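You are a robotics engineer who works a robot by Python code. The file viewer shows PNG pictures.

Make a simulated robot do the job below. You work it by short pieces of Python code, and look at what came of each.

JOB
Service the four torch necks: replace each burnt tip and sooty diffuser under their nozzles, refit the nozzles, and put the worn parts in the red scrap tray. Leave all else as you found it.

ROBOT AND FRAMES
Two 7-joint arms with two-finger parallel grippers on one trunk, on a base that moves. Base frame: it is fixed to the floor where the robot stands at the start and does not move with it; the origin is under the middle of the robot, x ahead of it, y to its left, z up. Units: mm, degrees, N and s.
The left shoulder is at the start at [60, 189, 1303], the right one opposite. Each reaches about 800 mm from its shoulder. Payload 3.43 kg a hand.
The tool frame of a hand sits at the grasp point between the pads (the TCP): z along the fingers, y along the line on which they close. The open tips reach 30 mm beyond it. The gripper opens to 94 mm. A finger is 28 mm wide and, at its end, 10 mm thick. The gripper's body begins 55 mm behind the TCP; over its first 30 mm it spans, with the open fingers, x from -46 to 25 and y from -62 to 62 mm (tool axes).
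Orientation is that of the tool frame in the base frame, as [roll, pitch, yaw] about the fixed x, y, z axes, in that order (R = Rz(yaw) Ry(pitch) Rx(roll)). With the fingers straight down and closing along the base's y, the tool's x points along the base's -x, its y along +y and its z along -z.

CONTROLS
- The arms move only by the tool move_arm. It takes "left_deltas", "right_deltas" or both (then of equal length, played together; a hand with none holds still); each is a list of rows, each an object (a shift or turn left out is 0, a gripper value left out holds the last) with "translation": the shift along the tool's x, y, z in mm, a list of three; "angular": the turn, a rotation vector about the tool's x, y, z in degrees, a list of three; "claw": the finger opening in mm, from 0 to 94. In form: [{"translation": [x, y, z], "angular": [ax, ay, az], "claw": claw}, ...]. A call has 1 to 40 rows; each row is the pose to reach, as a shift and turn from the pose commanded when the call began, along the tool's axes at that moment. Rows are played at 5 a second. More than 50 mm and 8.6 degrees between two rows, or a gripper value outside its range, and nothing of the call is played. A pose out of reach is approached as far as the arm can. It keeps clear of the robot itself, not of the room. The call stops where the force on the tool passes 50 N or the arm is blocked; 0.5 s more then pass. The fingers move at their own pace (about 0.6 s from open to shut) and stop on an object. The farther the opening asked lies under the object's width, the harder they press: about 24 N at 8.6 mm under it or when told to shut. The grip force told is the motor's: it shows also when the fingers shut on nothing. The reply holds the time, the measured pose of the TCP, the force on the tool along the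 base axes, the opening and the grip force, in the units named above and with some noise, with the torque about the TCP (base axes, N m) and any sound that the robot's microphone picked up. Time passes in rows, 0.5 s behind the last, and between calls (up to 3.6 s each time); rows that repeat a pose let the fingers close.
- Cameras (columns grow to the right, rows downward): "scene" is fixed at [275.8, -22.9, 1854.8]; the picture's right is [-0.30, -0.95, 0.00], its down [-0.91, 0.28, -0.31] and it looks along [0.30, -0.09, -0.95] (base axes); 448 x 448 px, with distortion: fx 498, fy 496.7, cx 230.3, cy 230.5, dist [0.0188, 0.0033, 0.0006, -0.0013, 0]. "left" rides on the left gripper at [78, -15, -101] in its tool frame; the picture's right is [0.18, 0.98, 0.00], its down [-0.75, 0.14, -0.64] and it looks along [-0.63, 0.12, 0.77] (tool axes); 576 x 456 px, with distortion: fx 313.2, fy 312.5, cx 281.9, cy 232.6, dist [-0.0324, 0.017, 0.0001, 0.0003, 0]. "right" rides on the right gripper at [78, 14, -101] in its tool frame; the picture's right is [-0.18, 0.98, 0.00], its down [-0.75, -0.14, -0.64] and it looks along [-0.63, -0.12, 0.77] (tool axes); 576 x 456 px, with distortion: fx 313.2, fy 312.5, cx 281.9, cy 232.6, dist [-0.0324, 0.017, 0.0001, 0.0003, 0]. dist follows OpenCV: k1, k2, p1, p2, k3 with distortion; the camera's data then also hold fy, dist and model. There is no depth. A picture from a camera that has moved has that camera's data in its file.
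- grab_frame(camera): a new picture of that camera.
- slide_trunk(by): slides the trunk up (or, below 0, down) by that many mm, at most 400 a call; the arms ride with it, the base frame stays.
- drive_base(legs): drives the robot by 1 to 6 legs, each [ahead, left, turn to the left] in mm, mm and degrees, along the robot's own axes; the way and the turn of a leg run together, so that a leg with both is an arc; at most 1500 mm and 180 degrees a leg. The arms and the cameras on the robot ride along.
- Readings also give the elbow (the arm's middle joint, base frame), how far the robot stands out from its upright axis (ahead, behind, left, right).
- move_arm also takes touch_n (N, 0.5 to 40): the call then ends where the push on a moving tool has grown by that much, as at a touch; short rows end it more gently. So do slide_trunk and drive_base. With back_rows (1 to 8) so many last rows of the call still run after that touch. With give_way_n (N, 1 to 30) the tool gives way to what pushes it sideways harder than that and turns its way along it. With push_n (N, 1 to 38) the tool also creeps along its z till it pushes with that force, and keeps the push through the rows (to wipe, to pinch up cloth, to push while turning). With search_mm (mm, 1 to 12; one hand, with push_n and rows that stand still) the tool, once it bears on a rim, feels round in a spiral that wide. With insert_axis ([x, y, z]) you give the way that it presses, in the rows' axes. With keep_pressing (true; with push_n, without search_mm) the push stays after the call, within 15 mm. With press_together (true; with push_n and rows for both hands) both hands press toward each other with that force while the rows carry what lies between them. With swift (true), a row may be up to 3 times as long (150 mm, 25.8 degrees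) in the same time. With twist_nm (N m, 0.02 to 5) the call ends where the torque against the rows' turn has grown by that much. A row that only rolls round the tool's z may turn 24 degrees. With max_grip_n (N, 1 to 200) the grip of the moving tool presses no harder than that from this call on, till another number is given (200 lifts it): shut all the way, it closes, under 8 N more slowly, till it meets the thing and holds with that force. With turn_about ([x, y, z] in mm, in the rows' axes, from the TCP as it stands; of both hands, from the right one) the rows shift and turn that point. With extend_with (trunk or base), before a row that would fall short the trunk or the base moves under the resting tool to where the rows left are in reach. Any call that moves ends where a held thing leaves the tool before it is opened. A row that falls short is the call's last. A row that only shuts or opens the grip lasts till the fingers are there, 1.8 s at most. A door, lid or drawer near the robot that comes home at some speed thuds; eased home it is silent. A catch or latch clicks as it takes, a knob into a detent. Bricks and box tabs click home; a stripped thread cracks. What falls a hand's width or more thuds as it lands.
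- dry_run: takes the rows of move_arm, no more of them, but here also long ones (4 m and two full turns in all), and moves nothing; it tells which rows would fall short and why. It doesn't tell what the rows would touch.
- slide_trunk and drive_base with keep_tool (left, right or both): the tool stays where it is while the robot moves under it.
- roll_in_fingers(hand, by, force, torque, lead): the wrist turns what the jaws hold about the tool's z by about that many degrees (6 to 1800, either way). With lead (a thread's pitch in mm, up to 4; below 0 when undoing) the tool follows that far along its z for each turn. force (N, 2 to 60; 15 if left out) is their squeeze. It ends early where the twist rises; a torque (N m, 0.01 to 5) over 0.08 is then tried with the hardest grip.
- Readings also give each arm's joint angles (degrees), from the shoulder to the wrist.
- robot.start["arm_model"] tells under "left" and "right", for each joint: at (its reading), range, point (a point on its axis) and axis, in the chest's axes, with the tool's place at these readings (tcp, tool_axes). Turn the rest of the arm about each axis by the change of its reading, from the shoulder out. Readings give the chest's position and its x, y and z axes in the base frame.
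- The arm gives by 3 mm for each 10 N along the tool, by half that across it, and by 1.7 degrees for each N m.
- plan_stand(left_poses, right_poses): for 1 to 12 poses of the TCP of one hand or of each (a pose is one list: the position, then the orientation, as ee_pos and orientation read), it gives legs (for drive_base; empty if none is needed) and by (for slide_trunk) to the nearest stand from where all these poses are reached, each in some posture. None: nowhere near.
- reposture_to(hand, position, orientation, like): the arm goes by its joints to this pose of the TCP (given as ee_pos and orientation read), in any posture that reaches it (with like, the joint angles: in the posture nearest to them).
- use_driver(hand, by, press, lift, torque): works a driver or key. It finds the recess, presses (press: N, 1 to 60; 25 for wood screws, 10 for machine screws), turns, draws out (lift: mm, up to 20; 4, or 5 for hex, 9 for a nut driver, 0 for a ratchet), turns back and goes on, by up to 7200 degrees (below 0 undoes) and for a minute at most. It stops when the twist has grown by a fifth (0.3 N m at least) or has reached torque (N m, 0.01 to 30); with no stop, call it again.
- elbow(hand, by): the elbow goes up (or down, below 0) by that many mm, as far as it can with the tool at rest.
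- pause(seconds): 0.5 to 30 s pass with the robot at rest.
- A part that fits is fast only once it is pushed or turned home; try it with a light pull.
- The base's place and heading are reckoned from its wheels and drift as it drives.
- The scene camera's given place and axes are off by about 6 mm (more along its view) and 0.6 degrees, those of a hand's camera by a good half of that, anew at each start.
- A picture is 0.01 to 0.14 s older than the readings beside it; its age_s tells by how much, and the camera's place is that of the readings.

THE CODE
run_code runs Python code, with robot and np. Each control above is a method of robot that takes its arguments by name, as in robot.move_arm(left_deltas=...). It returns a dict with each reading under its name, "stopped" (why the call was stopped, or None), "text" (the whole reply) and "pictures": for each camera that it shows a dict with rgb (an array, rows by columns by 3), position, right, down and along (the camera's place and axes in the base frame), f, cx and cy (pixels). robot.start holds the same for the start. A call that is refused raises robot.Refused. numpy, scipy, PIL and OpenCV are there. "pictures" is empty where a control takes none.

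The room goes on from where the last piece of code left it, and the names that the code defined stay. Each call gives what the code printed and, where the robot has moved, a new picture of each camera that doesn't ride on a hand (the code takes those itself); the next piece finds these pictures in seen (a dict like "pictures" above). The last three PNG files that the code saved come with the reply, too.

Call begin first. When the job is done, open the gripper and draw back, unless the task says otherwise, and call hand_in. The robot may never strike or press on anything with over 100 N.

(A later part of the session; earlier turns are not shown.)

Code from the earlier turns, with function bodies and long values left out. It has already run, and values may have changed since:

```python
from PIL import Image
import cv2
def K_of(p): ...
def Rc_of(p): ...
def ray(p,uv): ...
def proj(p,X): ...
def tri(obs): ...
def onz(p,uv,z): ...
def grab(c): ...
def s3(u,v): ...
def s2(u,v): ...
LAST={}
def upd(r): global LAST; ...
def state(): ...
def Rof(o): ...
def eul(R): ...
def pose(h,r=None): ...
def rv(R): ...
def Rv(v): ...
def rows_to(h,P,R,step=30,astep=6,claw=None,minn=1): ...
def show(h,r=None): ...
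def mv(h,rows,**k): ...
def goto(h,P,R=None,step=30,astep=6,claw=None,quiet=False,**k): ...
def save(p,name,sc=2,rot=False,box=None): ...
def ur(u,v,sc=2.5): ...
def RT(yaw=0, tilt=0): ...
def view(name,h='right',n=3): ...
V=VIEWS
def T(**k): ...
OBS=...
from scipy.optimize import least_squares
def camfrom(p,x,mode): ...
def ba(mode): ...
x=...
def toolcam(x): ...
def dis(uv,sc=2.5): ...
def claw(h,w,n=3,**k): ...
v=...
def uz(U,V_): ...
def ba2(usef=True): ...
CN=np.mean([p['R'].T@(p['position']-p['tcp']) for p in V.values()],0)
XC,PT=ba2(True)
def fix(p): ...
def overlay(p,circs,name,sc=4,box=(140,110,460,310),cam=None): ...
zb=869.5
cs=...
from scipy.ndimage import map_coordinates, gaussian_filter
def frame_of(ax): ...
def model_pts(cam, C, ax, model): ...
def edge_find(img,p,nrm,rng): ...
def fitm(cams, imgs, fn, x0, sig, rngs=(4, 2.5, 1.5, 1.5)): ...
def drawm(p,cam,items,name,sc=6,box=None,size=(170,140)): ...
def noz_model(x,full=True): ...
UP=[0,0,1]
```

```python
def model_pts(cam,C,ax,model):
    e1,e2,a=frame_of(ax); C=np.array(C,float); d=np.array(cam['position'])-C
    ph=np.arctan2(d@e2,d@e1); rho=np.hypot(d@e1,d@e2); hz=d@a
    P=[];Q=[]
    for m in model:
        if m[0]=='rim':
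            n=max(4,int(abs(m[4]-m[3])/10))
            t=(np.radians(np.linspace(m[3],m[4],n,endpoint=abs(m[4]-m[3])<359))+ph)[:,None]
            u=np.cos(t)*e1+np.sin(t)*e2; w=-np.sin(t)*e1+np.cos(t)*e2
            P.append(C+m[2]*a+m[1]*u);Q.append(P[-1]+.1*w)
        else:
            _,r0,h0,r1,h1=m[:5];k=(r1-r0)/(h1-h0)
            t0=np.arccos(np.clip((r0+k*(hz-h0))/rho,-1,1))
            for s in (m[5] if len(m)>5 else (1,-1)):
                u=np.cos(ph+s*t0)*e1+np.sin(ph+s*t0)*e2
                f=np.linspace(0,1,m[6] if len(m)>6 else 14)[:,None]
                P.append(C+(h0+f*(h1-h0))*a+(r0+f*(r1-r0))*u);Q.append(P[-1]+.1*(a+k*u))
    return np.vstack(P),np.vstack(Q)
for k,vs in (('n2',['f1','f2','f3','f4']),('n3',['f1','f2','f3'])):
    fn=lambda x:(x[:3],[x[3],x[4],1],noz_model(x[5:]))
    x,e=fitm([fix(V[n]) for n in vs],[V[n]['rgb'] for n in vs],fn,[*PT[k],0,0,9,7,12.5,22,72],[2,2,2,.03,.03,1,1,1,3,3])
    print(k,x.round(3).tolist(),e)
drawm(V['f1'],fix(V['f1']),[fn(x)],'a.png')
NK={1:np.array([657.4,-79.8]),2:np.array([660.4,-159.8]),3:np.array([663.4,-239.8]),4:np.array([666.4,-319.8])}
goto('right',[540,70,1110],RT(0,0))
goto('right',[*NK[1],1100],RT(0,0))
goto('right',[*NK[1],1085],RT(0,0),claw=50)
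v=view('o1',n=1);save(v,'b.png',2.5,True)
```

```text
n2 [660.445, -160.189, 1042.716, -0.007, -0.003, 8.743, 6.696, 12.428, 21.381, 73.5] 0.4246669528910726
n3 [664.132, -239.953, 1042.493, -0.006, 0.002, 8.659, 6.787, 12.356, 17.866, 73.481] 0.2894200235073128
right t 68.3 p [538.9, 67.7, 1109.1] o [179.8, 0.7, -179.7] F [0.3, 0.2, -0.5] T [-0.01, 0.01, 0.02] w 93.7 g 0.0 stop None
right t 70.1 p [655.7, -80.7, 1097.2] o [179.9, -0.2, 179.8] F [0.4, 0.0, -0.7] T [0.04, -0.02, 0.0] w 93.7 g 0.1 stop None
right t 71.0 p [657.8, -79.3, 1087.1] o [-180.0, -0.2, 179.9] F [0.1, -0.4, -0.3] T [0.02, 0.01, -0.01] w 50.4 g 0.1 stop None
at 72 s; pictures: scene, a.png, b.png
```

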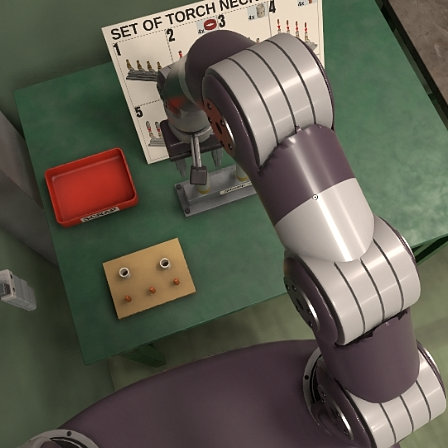

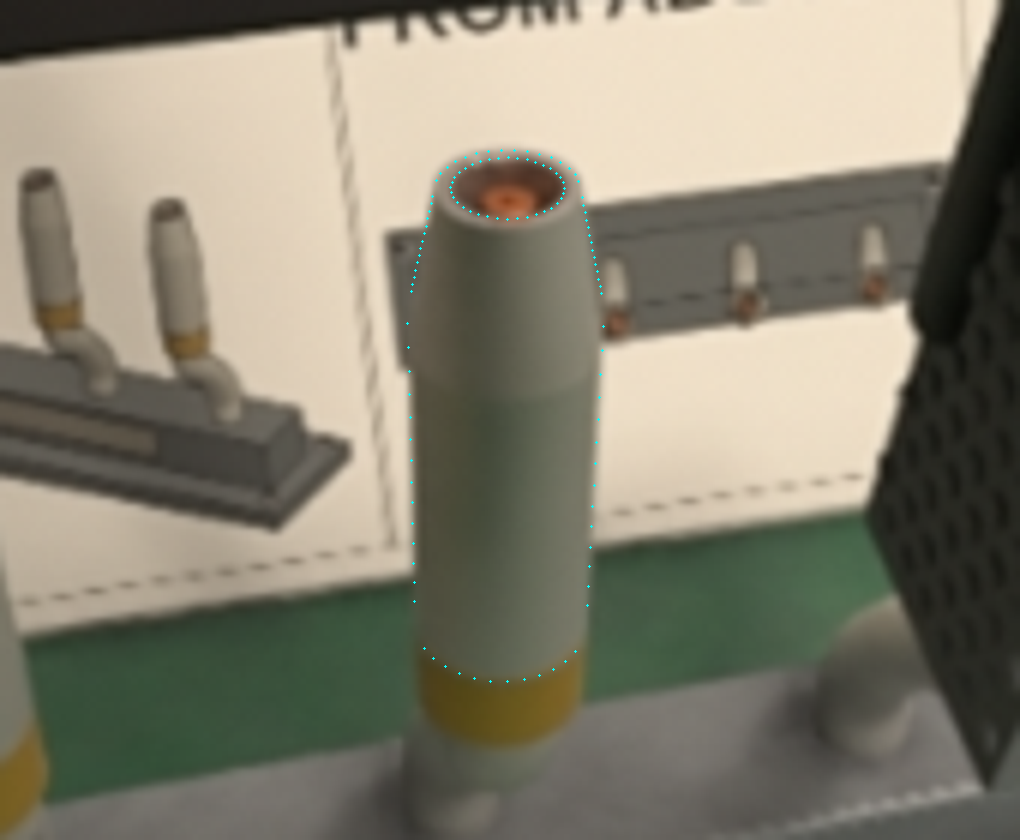

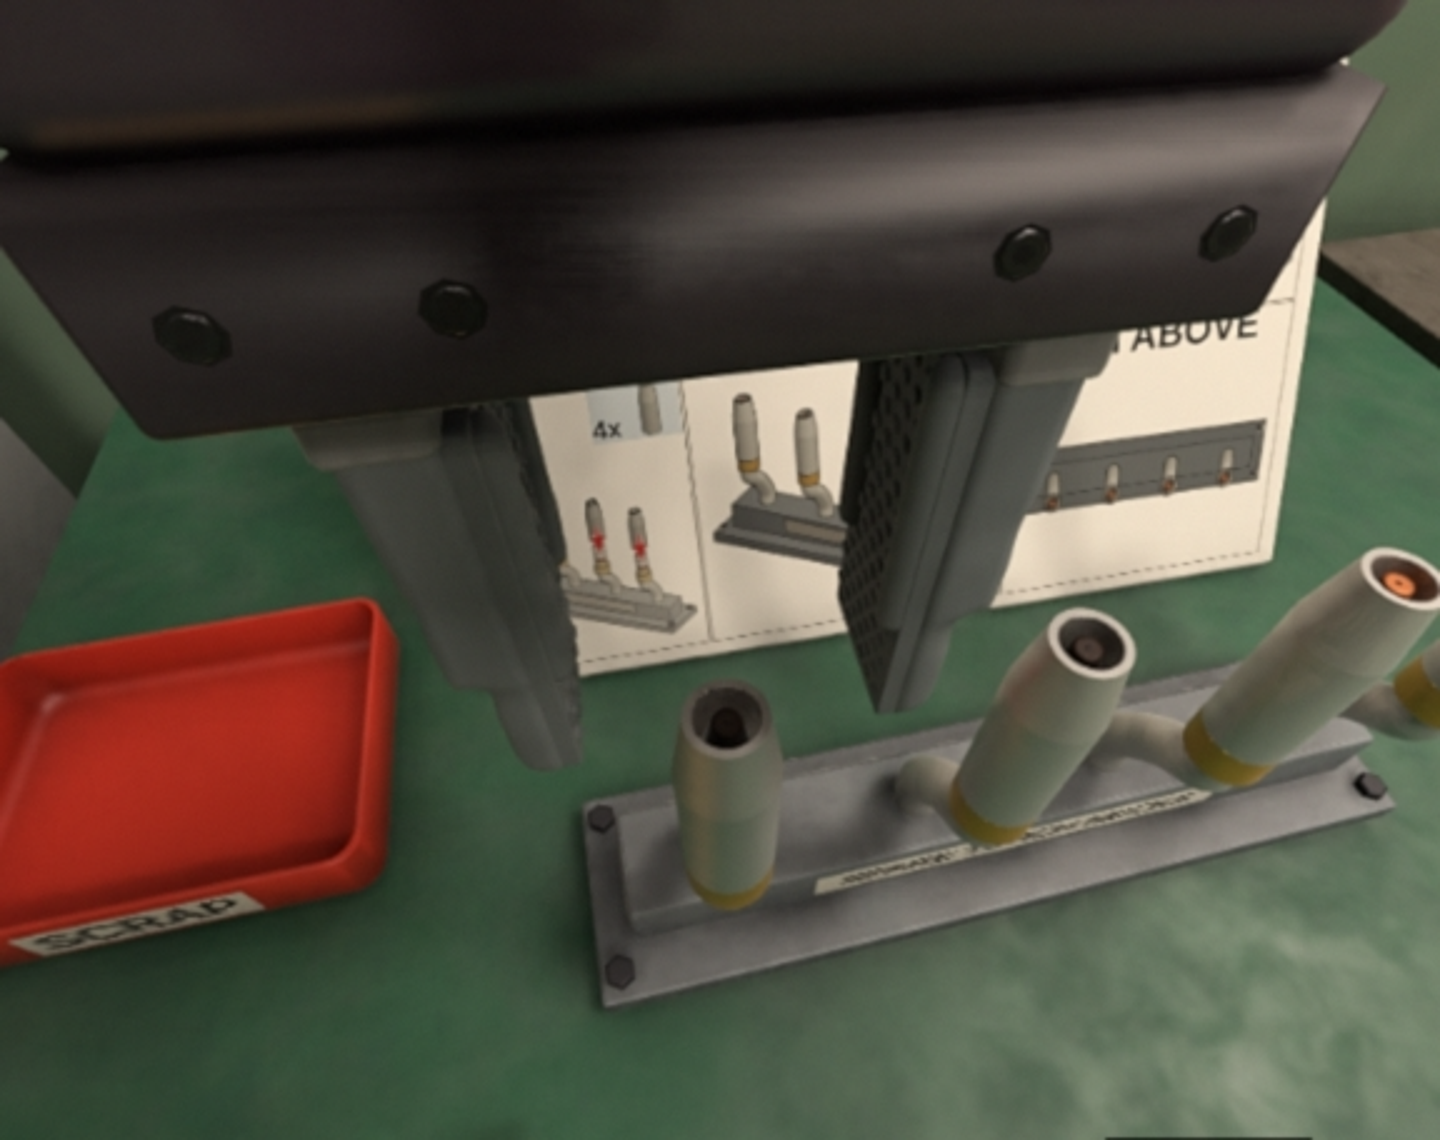

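```python
NOZ=noz_model([8.75,6.75,12.45,23,73.5]); ZN=1042.6
def pic():
    p=grab('right'); p['tcp'],p['R']=pose('right'); return p
def wcam(p):  # camera in base frame from the TCP reading
    return camfrom(p,XC,'tcp')
def locate(C,model,sig=(3,3,1),name=None,p=None,rngs=(5,3,1.5,1.5),size=(170,140)):
    p=p or pic(); cam=wcam(p)
    fn=lambda x:(x[:3],UP,model)
    x,e=fitm([cam],[p['rgb']],fn,C,sig,rngs)
    if name: drawm(p,cam,[fn(x)],name,size=size)
    print('found',x,'tool frame',p['R'].T@(x-p['tcp']),'res %.2f'%e)
    return x
def rel(d,n=1,hold=0,claw=None,**k):
    _,R=pose('right'); t=R.T@np.array(d,float)
    rows=[{'translation':(t*i/n).tolist()} for i in range(1,n+1)]
    rows+=[dict(rows[-1]) for _ in range(hold)]
    if claw is not None:
        for r in rows: r['claw']=float(claw)
    return mv('right',rows,**k)
x=locate([*NK[1],ZN],NOZ)
p,_=pose('right')
rel([x[0]-p[0],x[1]-p[1],1014-p[2]],n=5,hold=1,touch_n=5);show('right')
x=locate([*NK[1],ZN],NOZ,name='a.png',size=(190,170))
```

```text
found [ 655.9  -80.  1043.8] tool frame [ 1.9 -0.6 43.2] res 0.18
right t 75.3 p [655.4, -79.5, 1015.1] o [-180.0, -0.2, 179.9] F [0.4, -0.1, -0.7] T [0.01, 0.04, 0.01] w 50.4 g 0.0 stop None
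found [ 656.5  -79.4 1043.4] tool frame [ -1.    0.1 -28.3] res 0.23
at 75 s; pictures: scene, a.png
```

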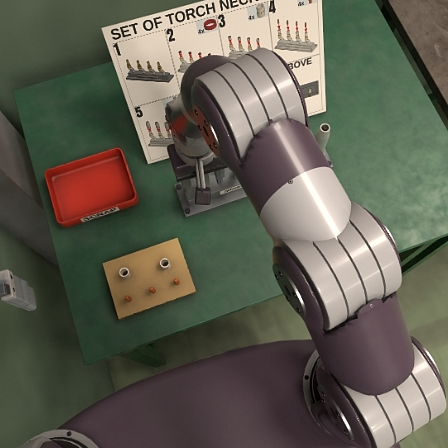

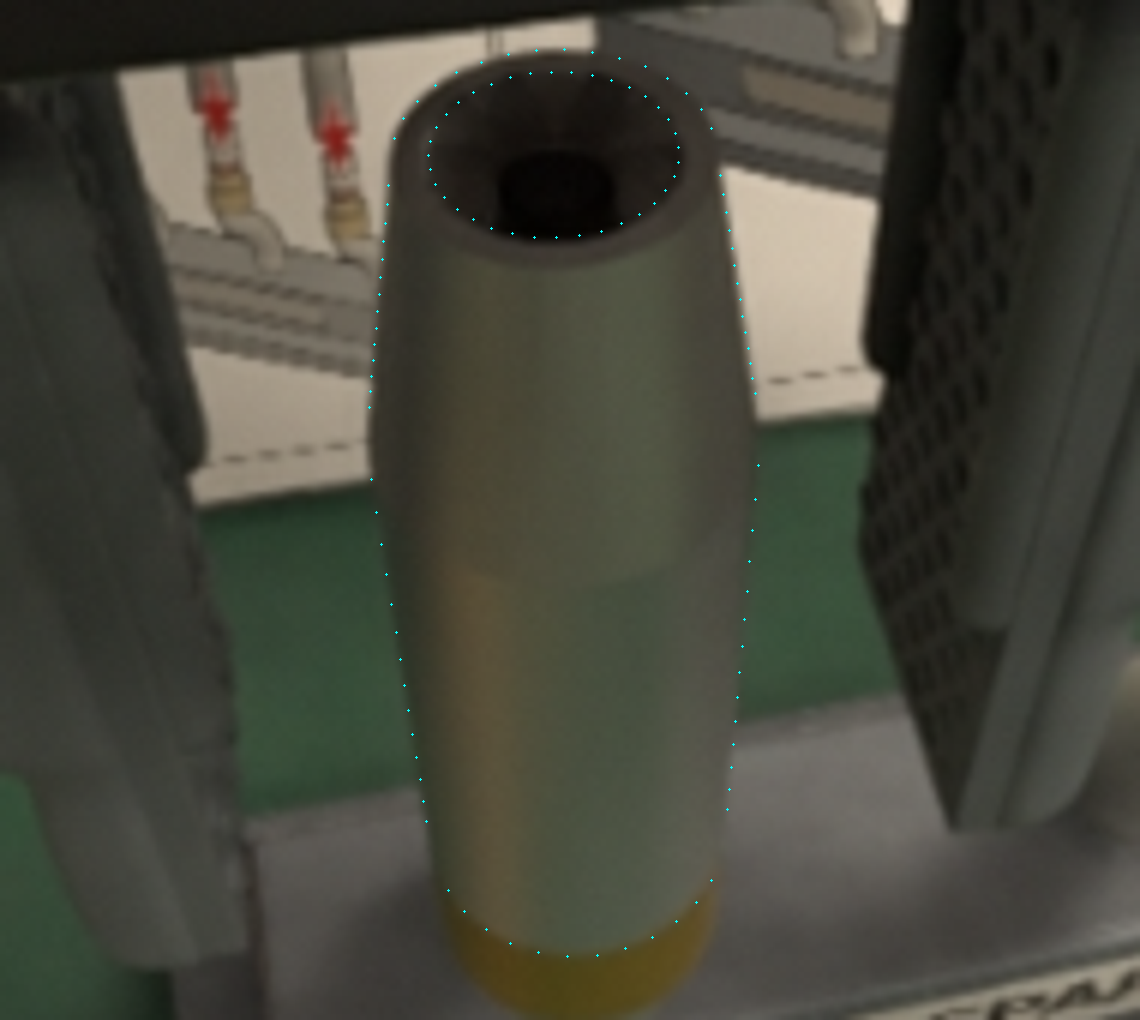

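```python
def snd(r=None):
    r=r or LAST
    ex={k:v for k,v in r.items() if k not in BASEKEYS}
    if ex: print('   extra:',ex)
BASEKEYS=set(robot.start.keys())|{'left_mean force','right_mean force'}
def sh(tag=''):
    r=LAST
    print(tag,'t',r['clock'],'p',r['right_ee_pos'],'o',r['right_orientation'],'F',r.get('right_mean force',r['right_contact_force']),'T',r['right_wrist_torque'],'w',r['right_width'],'g',r['right_grasp_force'],'stop',r['stopped']); snd()
rel([1,0,0],hold=2);sh()
claw('right',0,5);sh('grip')
PG1=pic()
for i in range(4):
    rel([0,0,1],hold=3);sh('pull')
    if LAST['right_contact_force'][2]<-10: break
print(LAST['text'])
save(pic(),'a.png',2.5,True)
```

```text
t 76.0 p [656.2, -80.5, 1015.1] o [-180.0, -0.2, 179.9] F [0.13, 0.49, 0.17] T [0.0, 0.0, 0.02] w 50.4 g 0.1 stop None
   extra: {"right joints allow a turn about the tool's z of": [160.0, -180.0]}
grip t 77.4 p [656.2, -80.7, 1015.3] o [-179.8, -0.3, 179.7] F [-0.2, -1.89, 1.84] T [-0.04, 0.0, 0.03] w 24.5 g 23.7 stop None
   extra: {"right joints allow a turn about the tool's z of": [160.0, -180.0]}
pull t 78.3 p [656.3, -80.6, 1015.3] o [-179.8, -0.3, 179.7] F [0.24, -3.28, -1.76] T [-0.03, 0.01, 0.01] w 24.5 g 23.9 stop None
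   extra: {"right joints allow a turn about the tool's z of": [160.0, -180.0]}
pull t 79.2 p [656.3, -80.6, 1015.3] o [-179.8, -0.3, 179.7] F [-0.22, -3.45, -2.08] T [-0.12, 0.01, 0.0] w 24.5 g 24.0 stop None
   extra: {"right joints allow a turn about the tool's z of": [160.0, -180.0]}
pull t 80.1 p [656.3, -80.6, 1015.3] o [-179.8, -0.3, 179.7] F [0.09, -3.51, -4.6] T [-0.1, -0.05, -0.02] w 24.5 g 24.3 stop None
   extra: {"right joints allow a turn about the tool's z of": [160.0, -180.0]}
pull t 81.0 p [656.3, -80.6, 1015.3] o [-179.7, -0.4, 179.8] F [0.66, -3.4, -7.73] T [-0.12, -0.02, 0.02] w 24.5 g 23.8 stop None
   extra: {"right joints allow a turn about the tool's z of": [160.0, -180.0]}
clock: 81.0
left_ee_pos: [459.1, 235.5, 1269.6]
left_orientation: [180.0, 0.0, 179.9]
left_contact_force: [-1.0, -0.3, 0.6]
left_mean force: [-0.06, 0.1, -0.07]
left_wrist_torque: [0.0, 0.0, 0.05]
left_width: 94.0
left_grasp_force: 0.0
left_joint angles: [6.8, -7.5, -0.4, 138.5, 0.0, 49.4, -6.8]
left_elbow: [228.9, 209.4, 1625.3]
right_ee_pos: [656.3, -80.6, 1015.3]
right_orientation: [-179.7, -0.4, 179.8]
right_contact_force: [0.4, -3.4, -6.6]
right_mean force: [0.66, -3.4, -7.73]
right_wrist_torque: [-0.12, -0.02, 0.02]
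right_width: 24.5
right_grasp_force: 23.8
right_joint angles: [-12.1, 48.4, 15.7, 89.5, -0.5, 26.6, 12.6]
right_elbow: [508.2, -110.7, 1447.2]
right joints allow a turn about the tool's z of: [160.0, -180.0]
trunk travel left (down, up): [-880.0, 110.0]
robot x, y, heading: [176.8, 23.0, -0.2]
stands out: [529.0, 244.0, 276.0, 267.0]
chest position: [180.5, 21.8, 1305.1]
chest axes: [[1.0, -0.0017, -0.0021], [0.0017, 1.0, 0.0004], [0.0021, -0.0004, 1.0]]
at 81 s; pictures: scene, a.png
```

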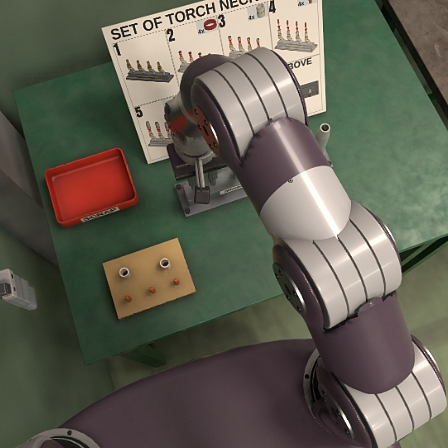

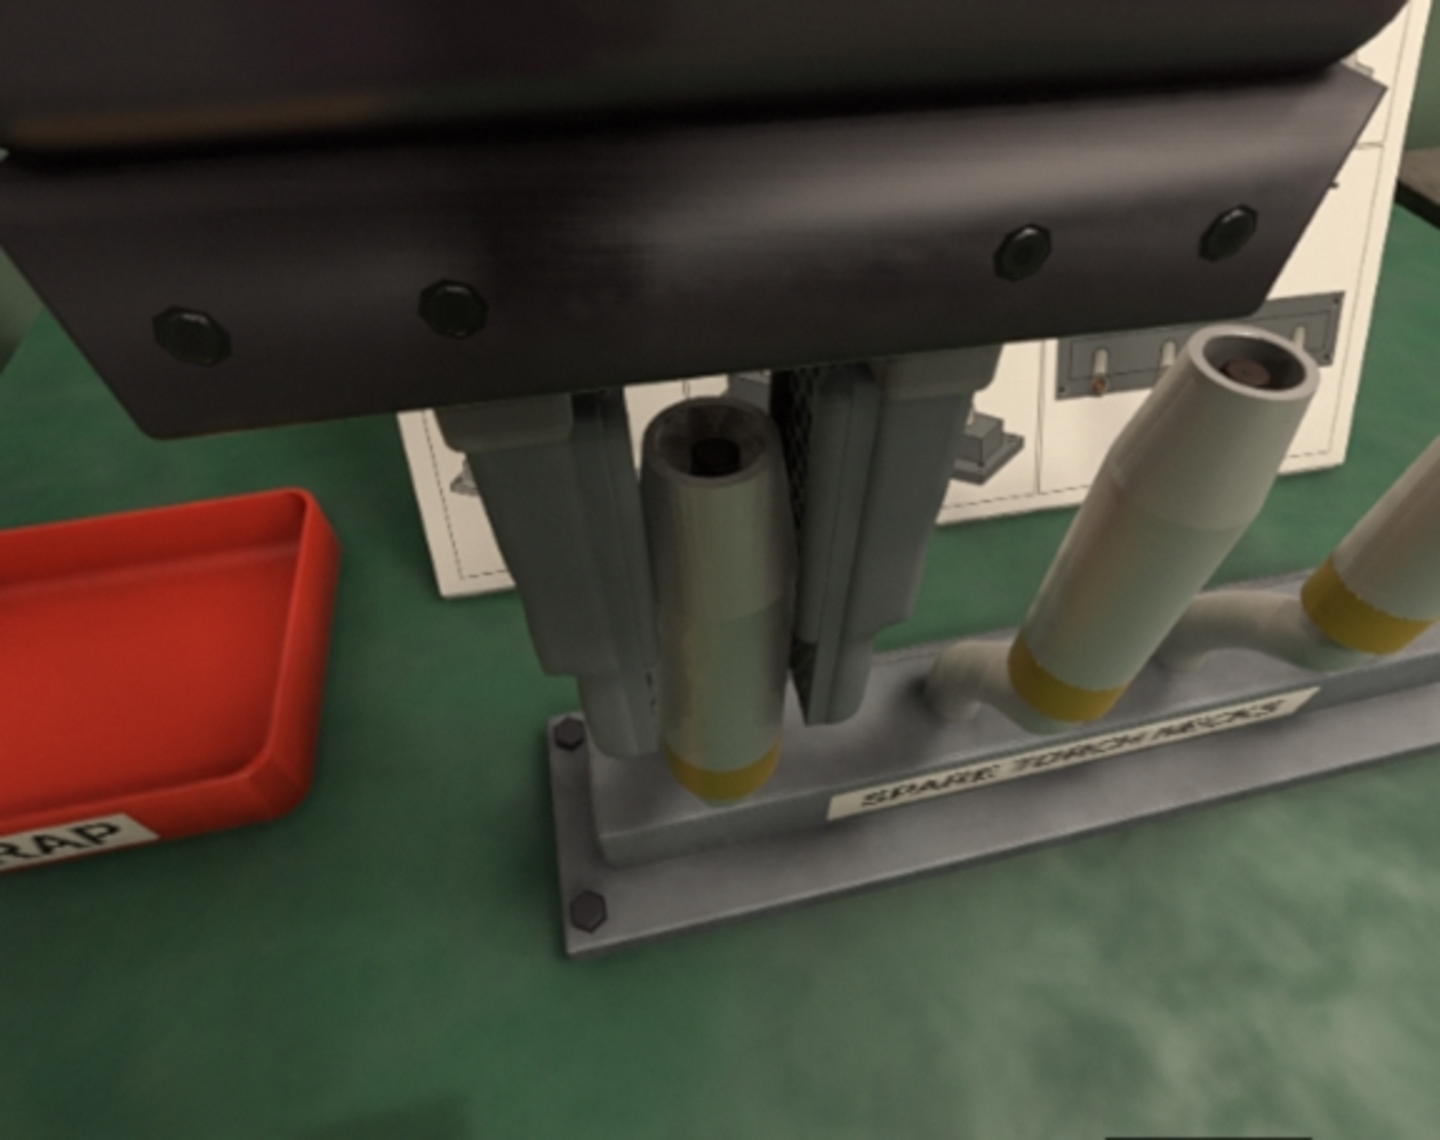

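```python
BASEKEYS|={"right joints allow a turn about the tool's z of","left joints allow a turn about the tool's z of"}
def roll(a,dz=0,n=None,hold=2,**k):
    n=n or max(1,int(np.ceil(abs(a)/8)))
    rows=[{'angular':[0,0,a*i/n],'translation':[0,0,dz*i/n]} for i in range(1,n+1)]
    rows+=[dict(rows[-1]) for _ in range(hold)]
    return mv('right',rows,**k)
rel([0,-0.5,0],hold=2);sh()
for i in range(4):
    roll(-8,n=2,hold=3,twist_nm=0.5);sh('turn')
    if LAST['stopped']: break
save(pic(),'a.png',2.5,True)
```

```text
t 81.7 p [656.3, -80.7, 1015.3] o [-179.7, -0.3, 179.8] F [0.6, -1.35, -8.29] T [-0.06, -0.01, 0.01] w 24.5 g 23.8 stop None
turn t 82.8 p [656.3, -79.6, 1016.4] o [-179.5, -0.1, -172.6] F [-0.59, -1.38, -7.87] T [-0.06, 0.04, -0.06] w 24.5 g 23.6 stop None
turn t 83.9 p [657.7, -80.4, 1016.7] o [-179.9, -0.2, -164.4] F [-0.46, -1.53, -5.31] T [-0.11, 0.04, -0.06] w 24.5 g 24.0 stop None
turn t 85.0 p [657.8, -79.0, 1016.9] o [-179.7, 0.0, -156.3] F [-0.69, -1.17, -6.01] T [-0.09, 0.02, -0.07] w 24.5 g 24.1 stop None
turn t 86.1 p [657.9, -79.0, 1017.3] o [-179.8, -0.4, -148.5] F [-1.63, -4.0, -3.51] T [-0.18, 0.05, -0.1] w 24.5 g 24.4 stop None
at 86 s; pictures: scene, a.png
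```

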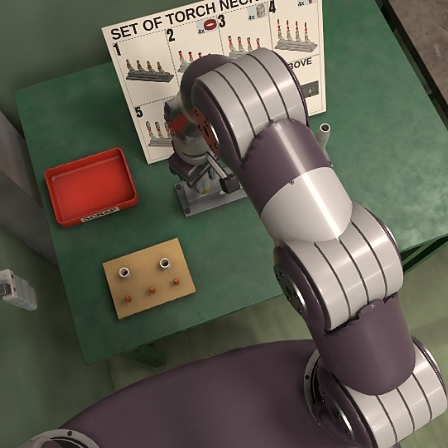

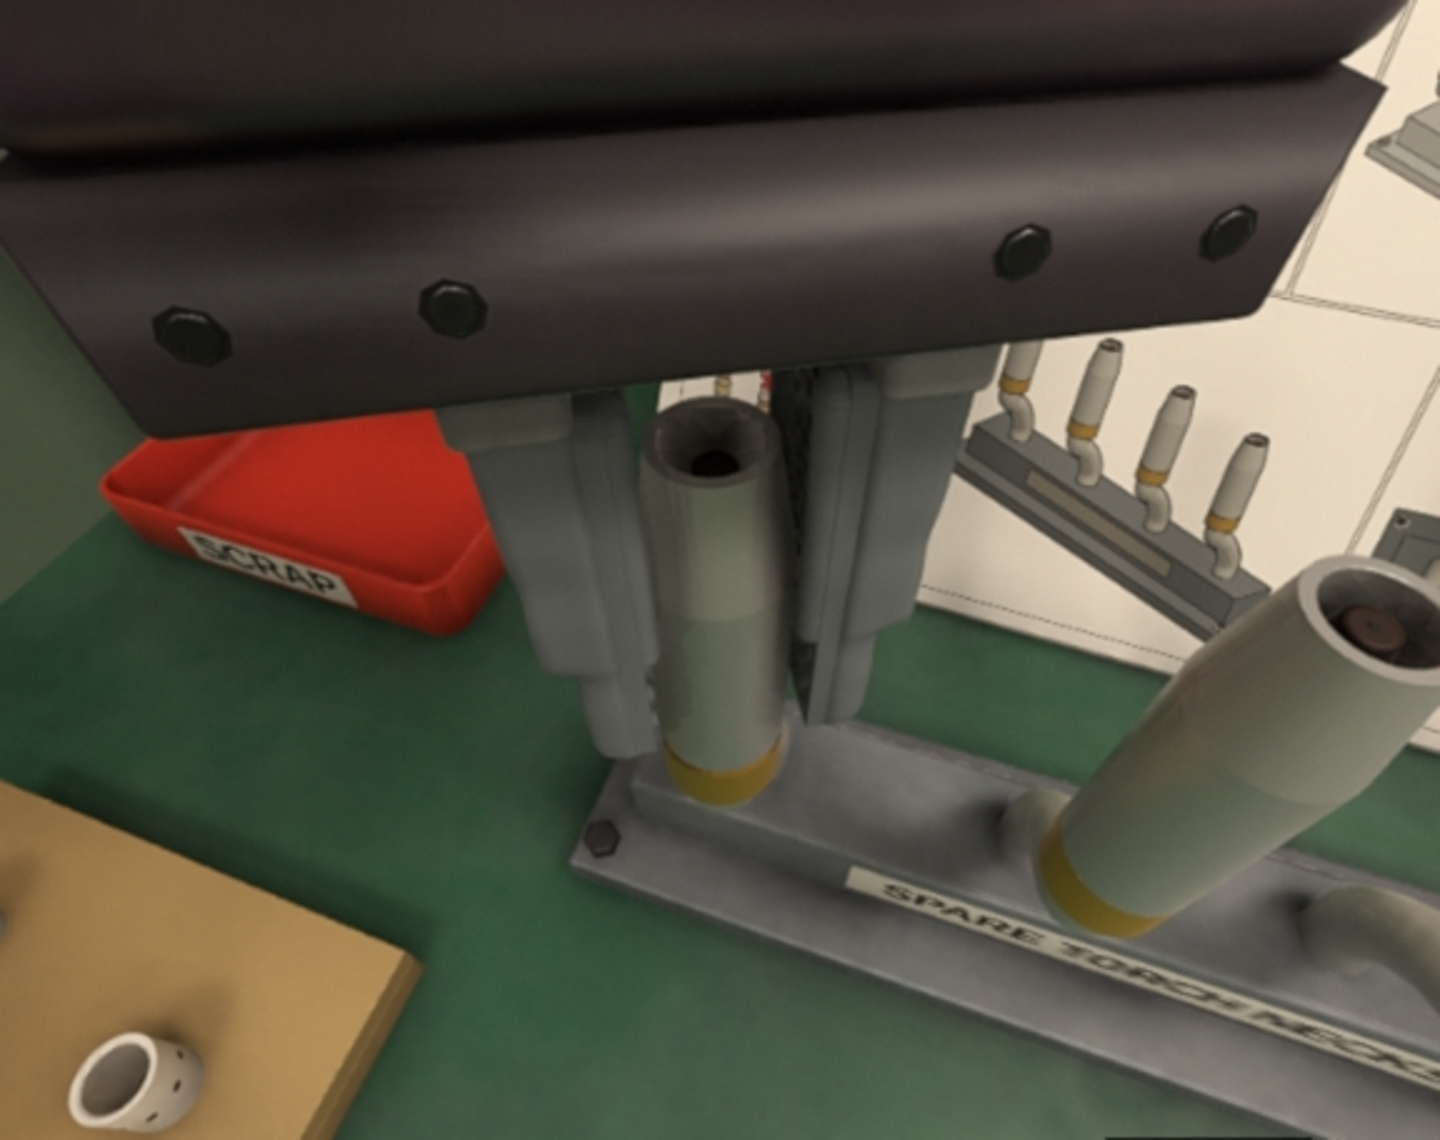

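```python
for i in range(4):
    roll(8,dz=-2.5,n=2,hold=2);sh('pull')
    if LAST['stopped'] or LAST['right_contact_force'][2]<-18: break
save(pic(),'a.png',2.5,True)
```

```text
pull t 87.2 p [656.5, -80.6, 1017.7] o [-179.6, -0.3, -156.1] F [-1.01, -2.93, -8.81] T [-0.1, 0.03, 0.08] w 24.5 g 23.8 stop None
pull t 88.0 p [658.5, -79.9, 1023.2] o [-179.7, -0.7, -164.3] F [-0.85, -3.79, -4.52] T [-0.13, 0.03, 0.02] w 24.5 g 23.7 stop None
pull t 88.9 p [657.7, -79.9, 1026.1] o [-179.7, -0.2, -172.1] F [-0.49, -0.37, -0.99] T [0.01, 0.05, -0.04] w 24.5 g 23.7 stop None
   extra: {'heard': 'pop'}
pull t 89.8 p [657.3, -79.1, 1028.3] o [-179.7, -0.3, 179.9] F [-0.48, -1.43, -1.55] T [-0.02, 0.02, 0.01] w 24.5 g 24.2 stop None
at 90 s; pictures: scene, a.png
```

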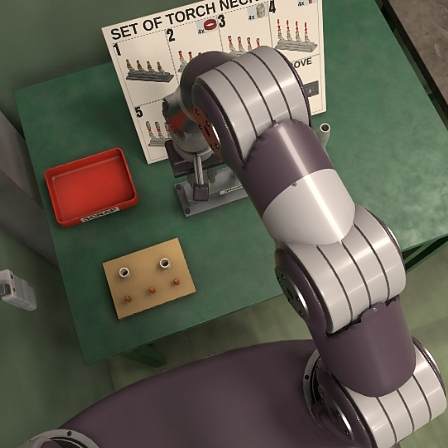

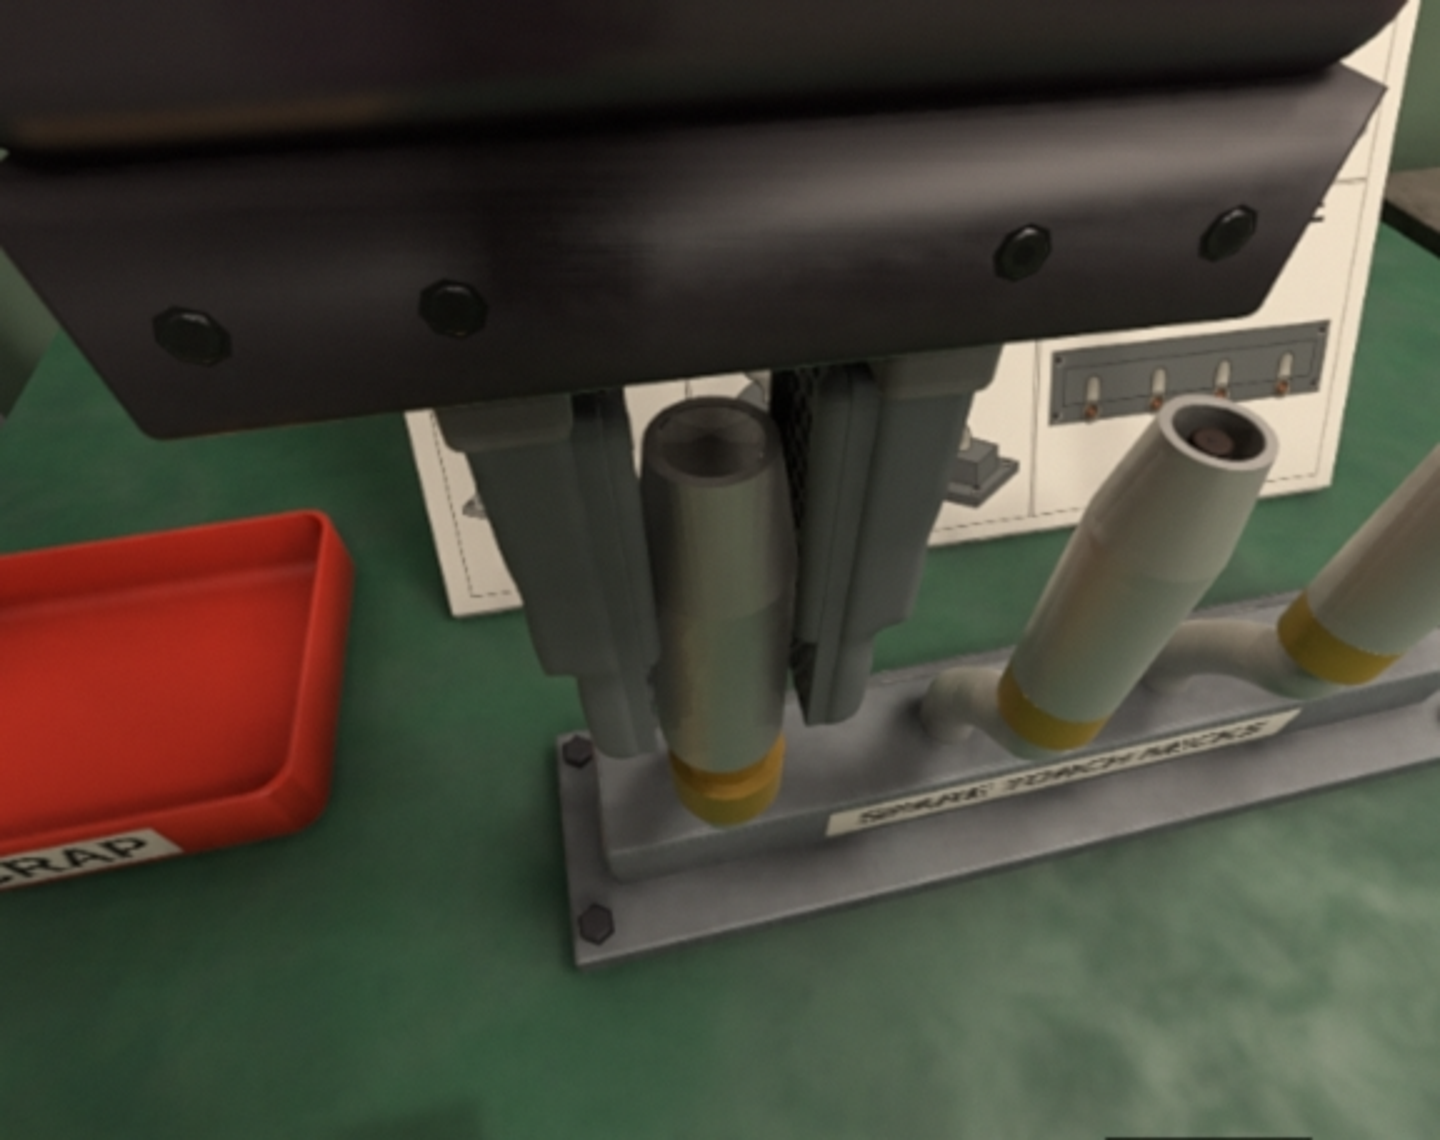

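```python
rel([0,-0.5,12],n=4,hold=1);sh()
rel([0,0,25],n=6,hold=1);sh()
rel([0,0,50],n=8,hold=1);sh()
save(pic(),'a.png',2.5,True)
goto('right',[570,-115,1110],RT(0,0))
rel([-25,0,-60],n=4);sh()
save(pic(),'b.png',2.5,True)
```

```text
t 91.1 p [658.3, -78.9, 1040.5] o [-179.5, -0.3, -180.0] F [-0.6, -0.7, -1.6] T [0.0, 0.0, 0.0] w 24.5 g 23.8 stop None
 t 92.6 p [657.8, -80.2, 1066.8] o [-179.5, -0.3, -179.9] F [-0.6, 0.1, -1.1] T [-0.01, 0.0, -0.04] w 24.5 g 23.9 stop None
 t 94.6 p [657.1, -79.3, 1115.4] o [-179.5, -0.3, -179.9] F [-0.3, 0.2, -1.0] T [0.02, 0.0, 0.03] w 24.5 g 24.1 stop None
right t 95.9 p [570.0, -115.0, 1111.3] o [179.9, 0.1, 179.7] F [0.3, 0.0, -2.3] T [-0.02, 0.01, 0.01] w 24.5 g 23.8 stop None
 t 97.1 p [543.6, -115.9, 1050.2] o [179.8, 0.0, 179.7] F [-0.9, 1.0, -1.0] T [-0.04, 0.0, 0.0] w 24.5 g 23.8 stop None
at 97 s; pictures: scene, a.png, b.png
```

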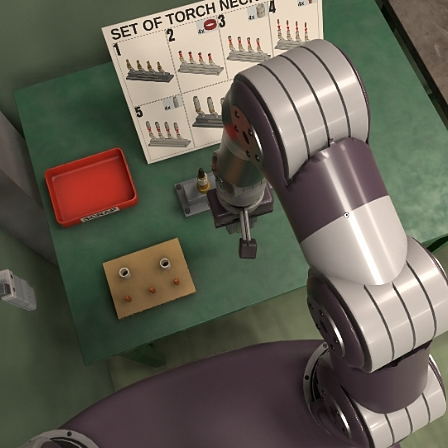

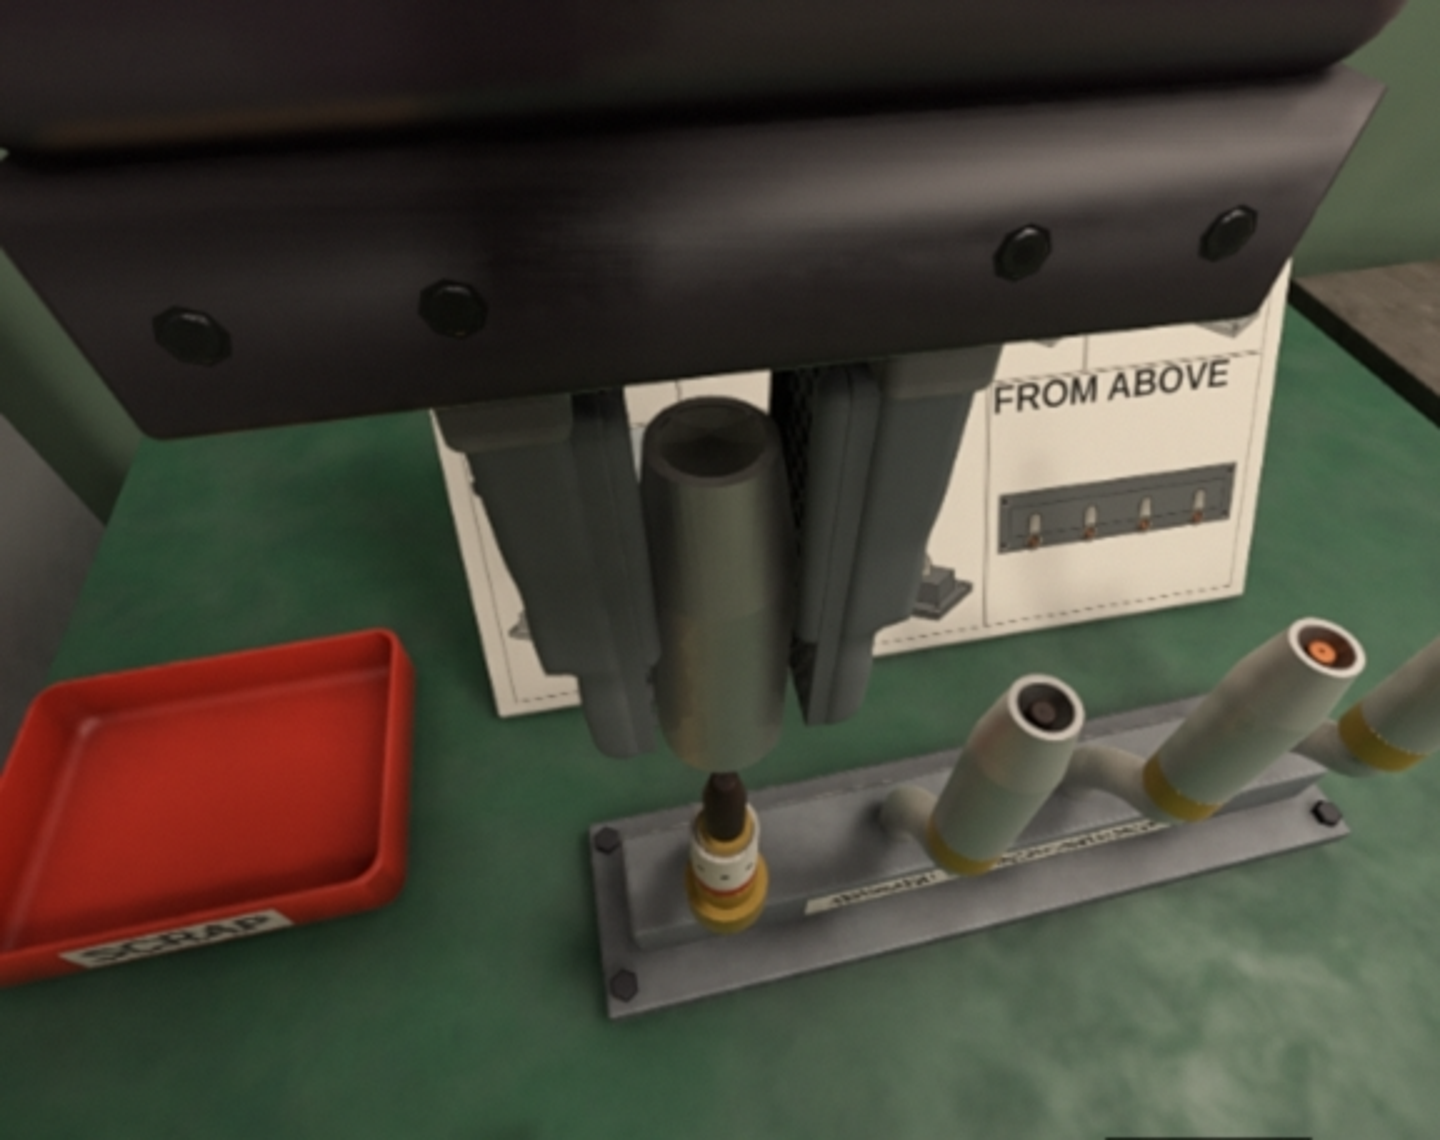

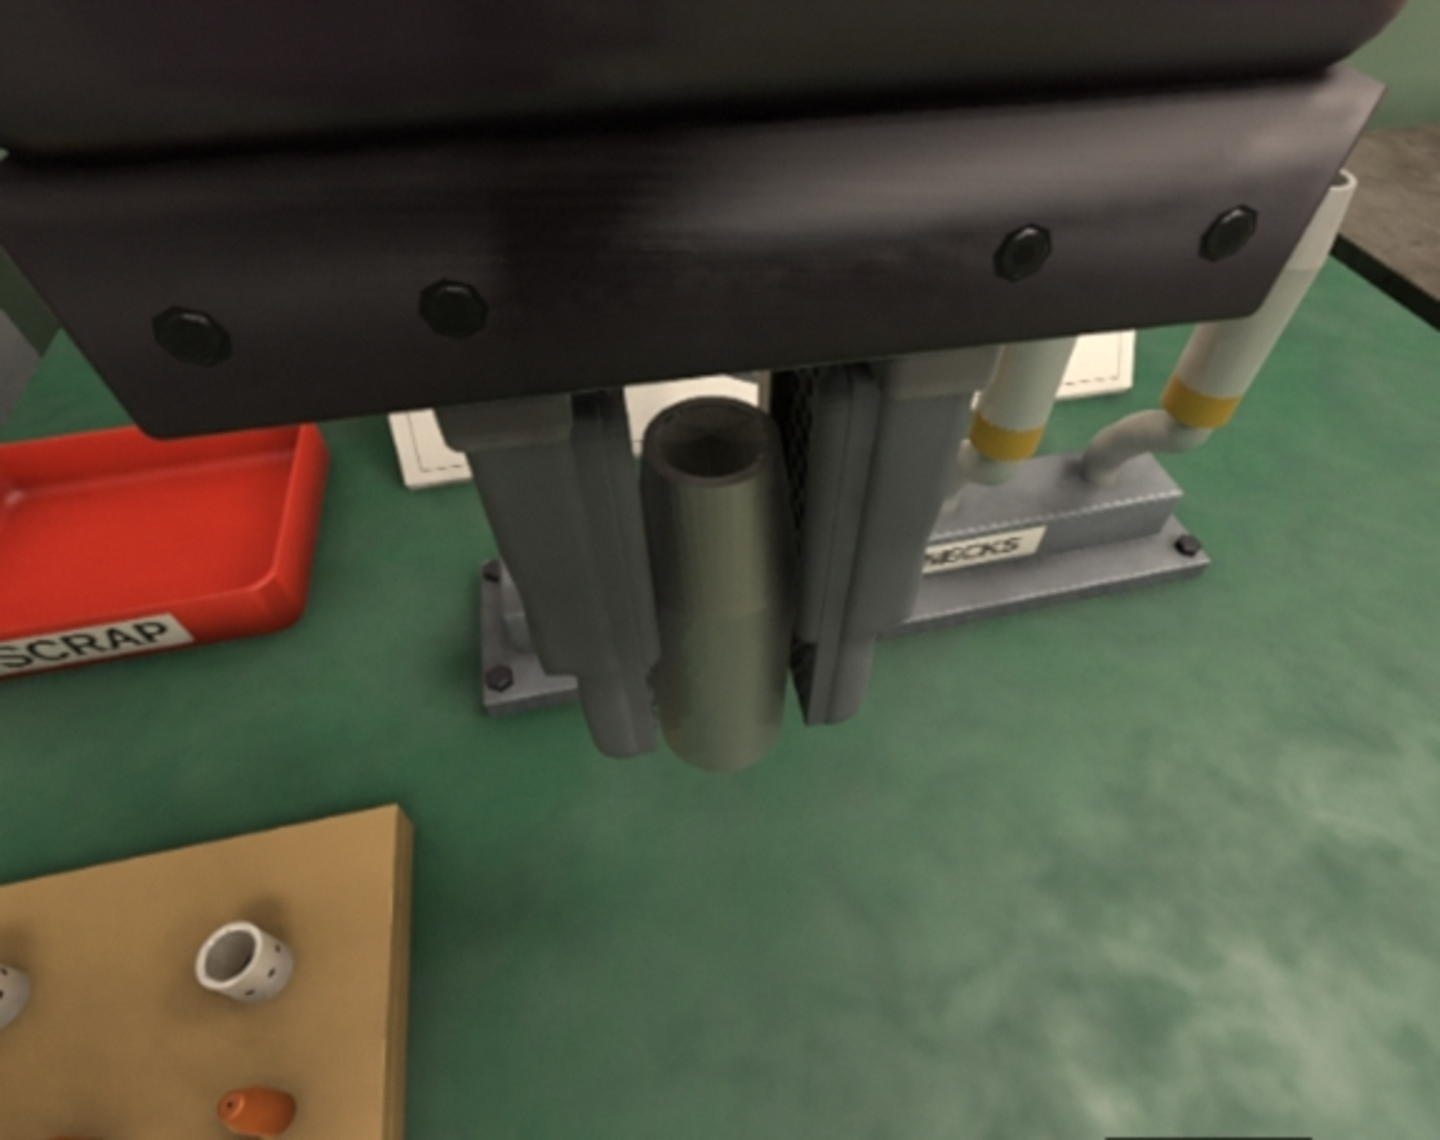

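```python
goto('right',[545,-115,920],RT(0,0))
rel([0,0,-32],n=16,touch_n=2.5);sh('touch')
state();sh()
save(pic(),'a.png',2.5,True)
```

```text
right t 98.7 p [546.4, -115.0, 920.1] o [180.0, 0.1, 179.7] F [-0.6, 0.6, -0.5] T [-0.01, -0.03, 0.02] w 24.5 g 24.0 stop None
touch t 102.1 p [544.6, -113.3, 895.7] o [179.9, 0.0, 179.7] F [-0.2, -0.3, -0.7] T [-0.02, 0.03, 0.03] w 24.5 g 24.0 stop stopped in row 14 (right hand): the force on the tool changed by as much as was asked; the commanded pose now lies on the row's line, as far along as the tool got
   extra: {'stopped in row 14 (right hand)': "the force on the tool changed by as much as was asked; the commanded pose now lies on the row's line, as far along as the tool got"}
 t 102.6 p [544.5, -113.2, 895.7] o [179.9, 0.1, 179.7] F [0.46, -0.15, -0.59] T [-0.04, -0.03, -0.02] w 24.5 g 23.8 stop None
at 103 s; pictures: scene, a.png
```

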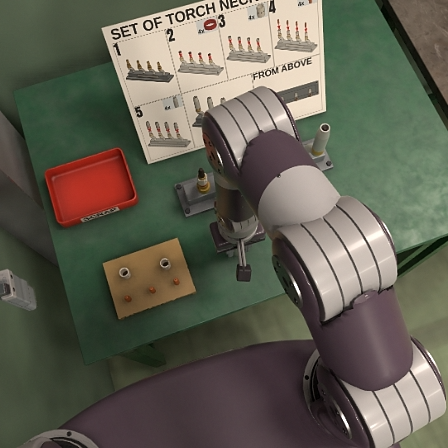

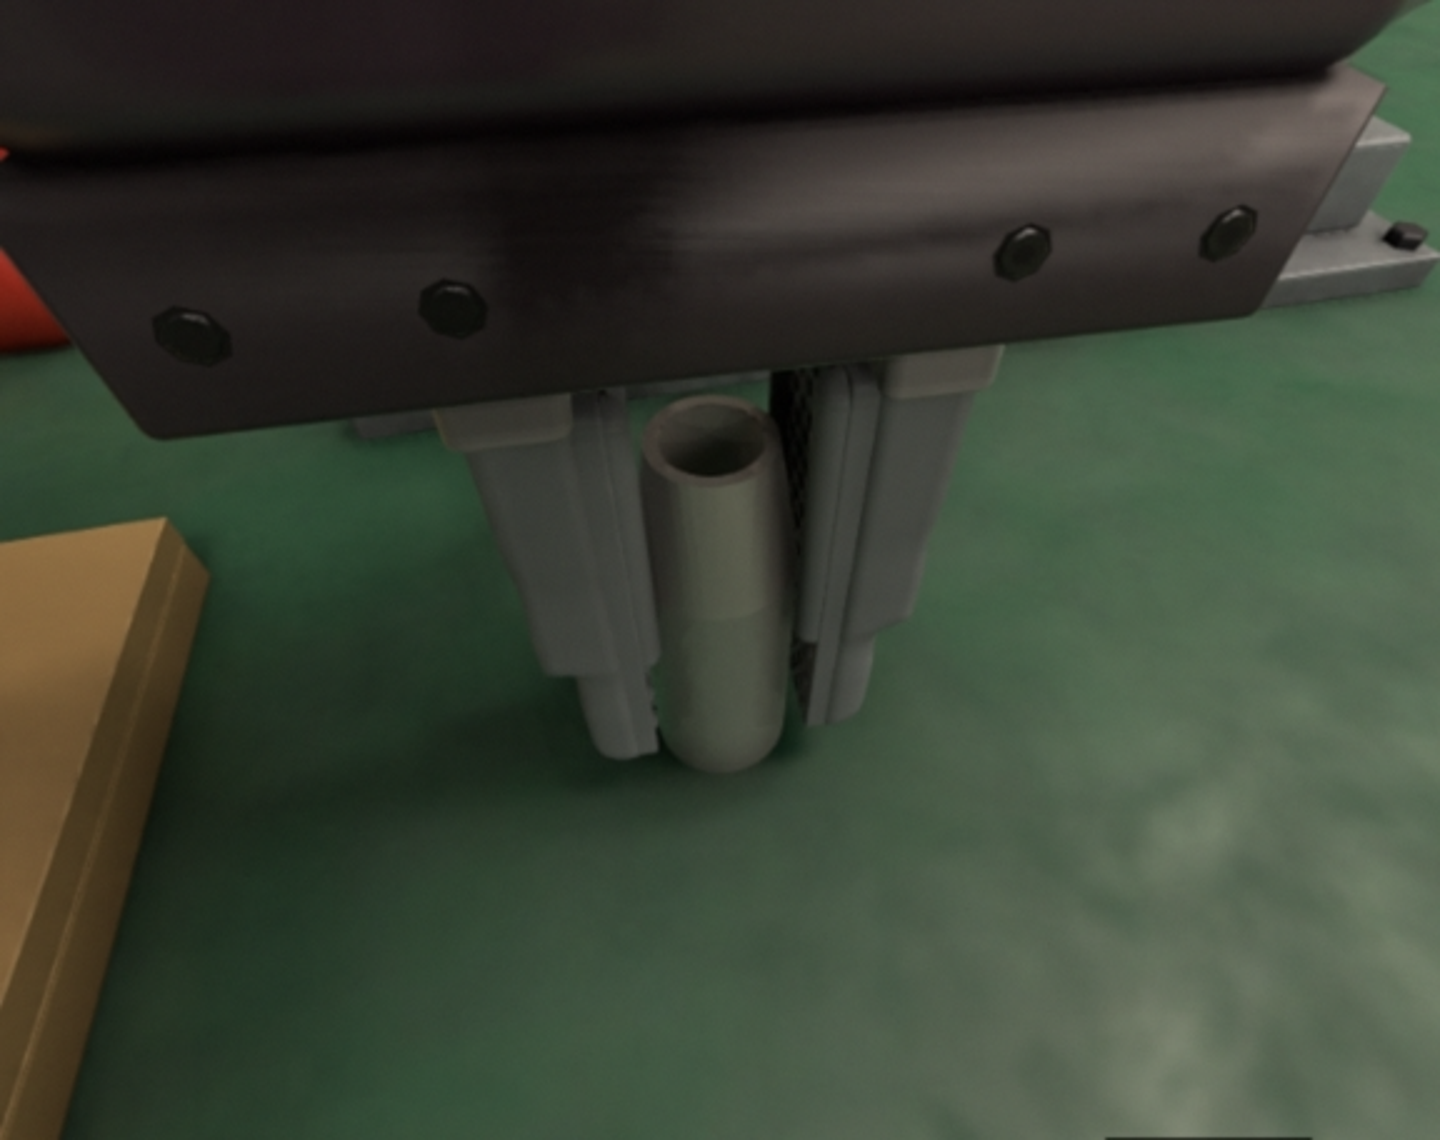

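```python
def snd(r=None):
    r=r or LAST
    ex={k:v for k,v in r.items() if k not in BASEKEYS and not k.startswith('stopped in row')}
    if ex: print('   extra:',ex)
def sh(tag=''):
    r=LAST
    print(tag,'t',r['clock'],'p',r['right_ee_pos'],'o',r['right_orientation'],'F',r.get('right_mean force',r['right_contact_force']),'T',r['right_wrist_torque'],'w',r['right_width'],'g',r['right_grasp_force'],('STOP '+r['stopped'][:110]) if r['stopped'] else ''); snd()
rel([0,0,-0.5],hold=3);sh()
def release(w0,w1):
    mv('right',[{'claw':float(w)} for w in (w0-4,w0,w0+4,w1,w1,w1)])
release(24.5,50);sh()
PARK={}
PARK[1]=locate([545,-113.5,923.5],NOZ,name='a.png',size=(190,170))
rel([0,0,80],n=6);sh()
goto('right',[560,-130,1100],RT(0,0))
goto('right',[*NK[2],1090],RT(0,0))
x=locate([*NK[2],ZN],NOZ,name='b.png')
```

```text
t 103.5 p [544.5, -113.2, 895.7] o [179.9, 0.1, 179.7] F [0.3, 0.22, -0.71] T [-0.03, 0.01, 0.03] w 24.5 g 23.9 
 t 105.1 p [544.4, -113.1, 895.3] o [-180.0, 0.0, -180.0] F [0.03, -0.16, 0.09] T [0.03, 0.0, -0.04] w 49.8 g 0.1 
found [ 544.  -113.2  924. ] tool frame [  0.4  -0.1 -28.7] res 0.18
 t 106.8 p [546.4, -113.6, 973.3] o [179.9, 0.1, -180.0] F [-0.2, -0.3, 0.4] T [0.03, -0.01, 0.02] w 49.8 g 0.0 
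right t 108.4 p [560.1, -131.0, 1099.9] o [179.9, 0.1, -180.0] F [-0.5, -0.2, -0.3] T [-0.02, 0.01, 0.03] w 49.8 g 0.1 stop None
right t 109.8 p [663.2, -160.8, 1090.4] o [179.9, -0.1, -180.0] F [0.2, 0.5, -0.8] T [-0.02, -0.03, -0.01] w 49.8 g 0.0 stop None
found [ 659.5 -159.7 1044.2] tool frame [ 3.6  1.1 46.2] res 0.17
at 110 s; pictures: scene, a.png, b.png
```

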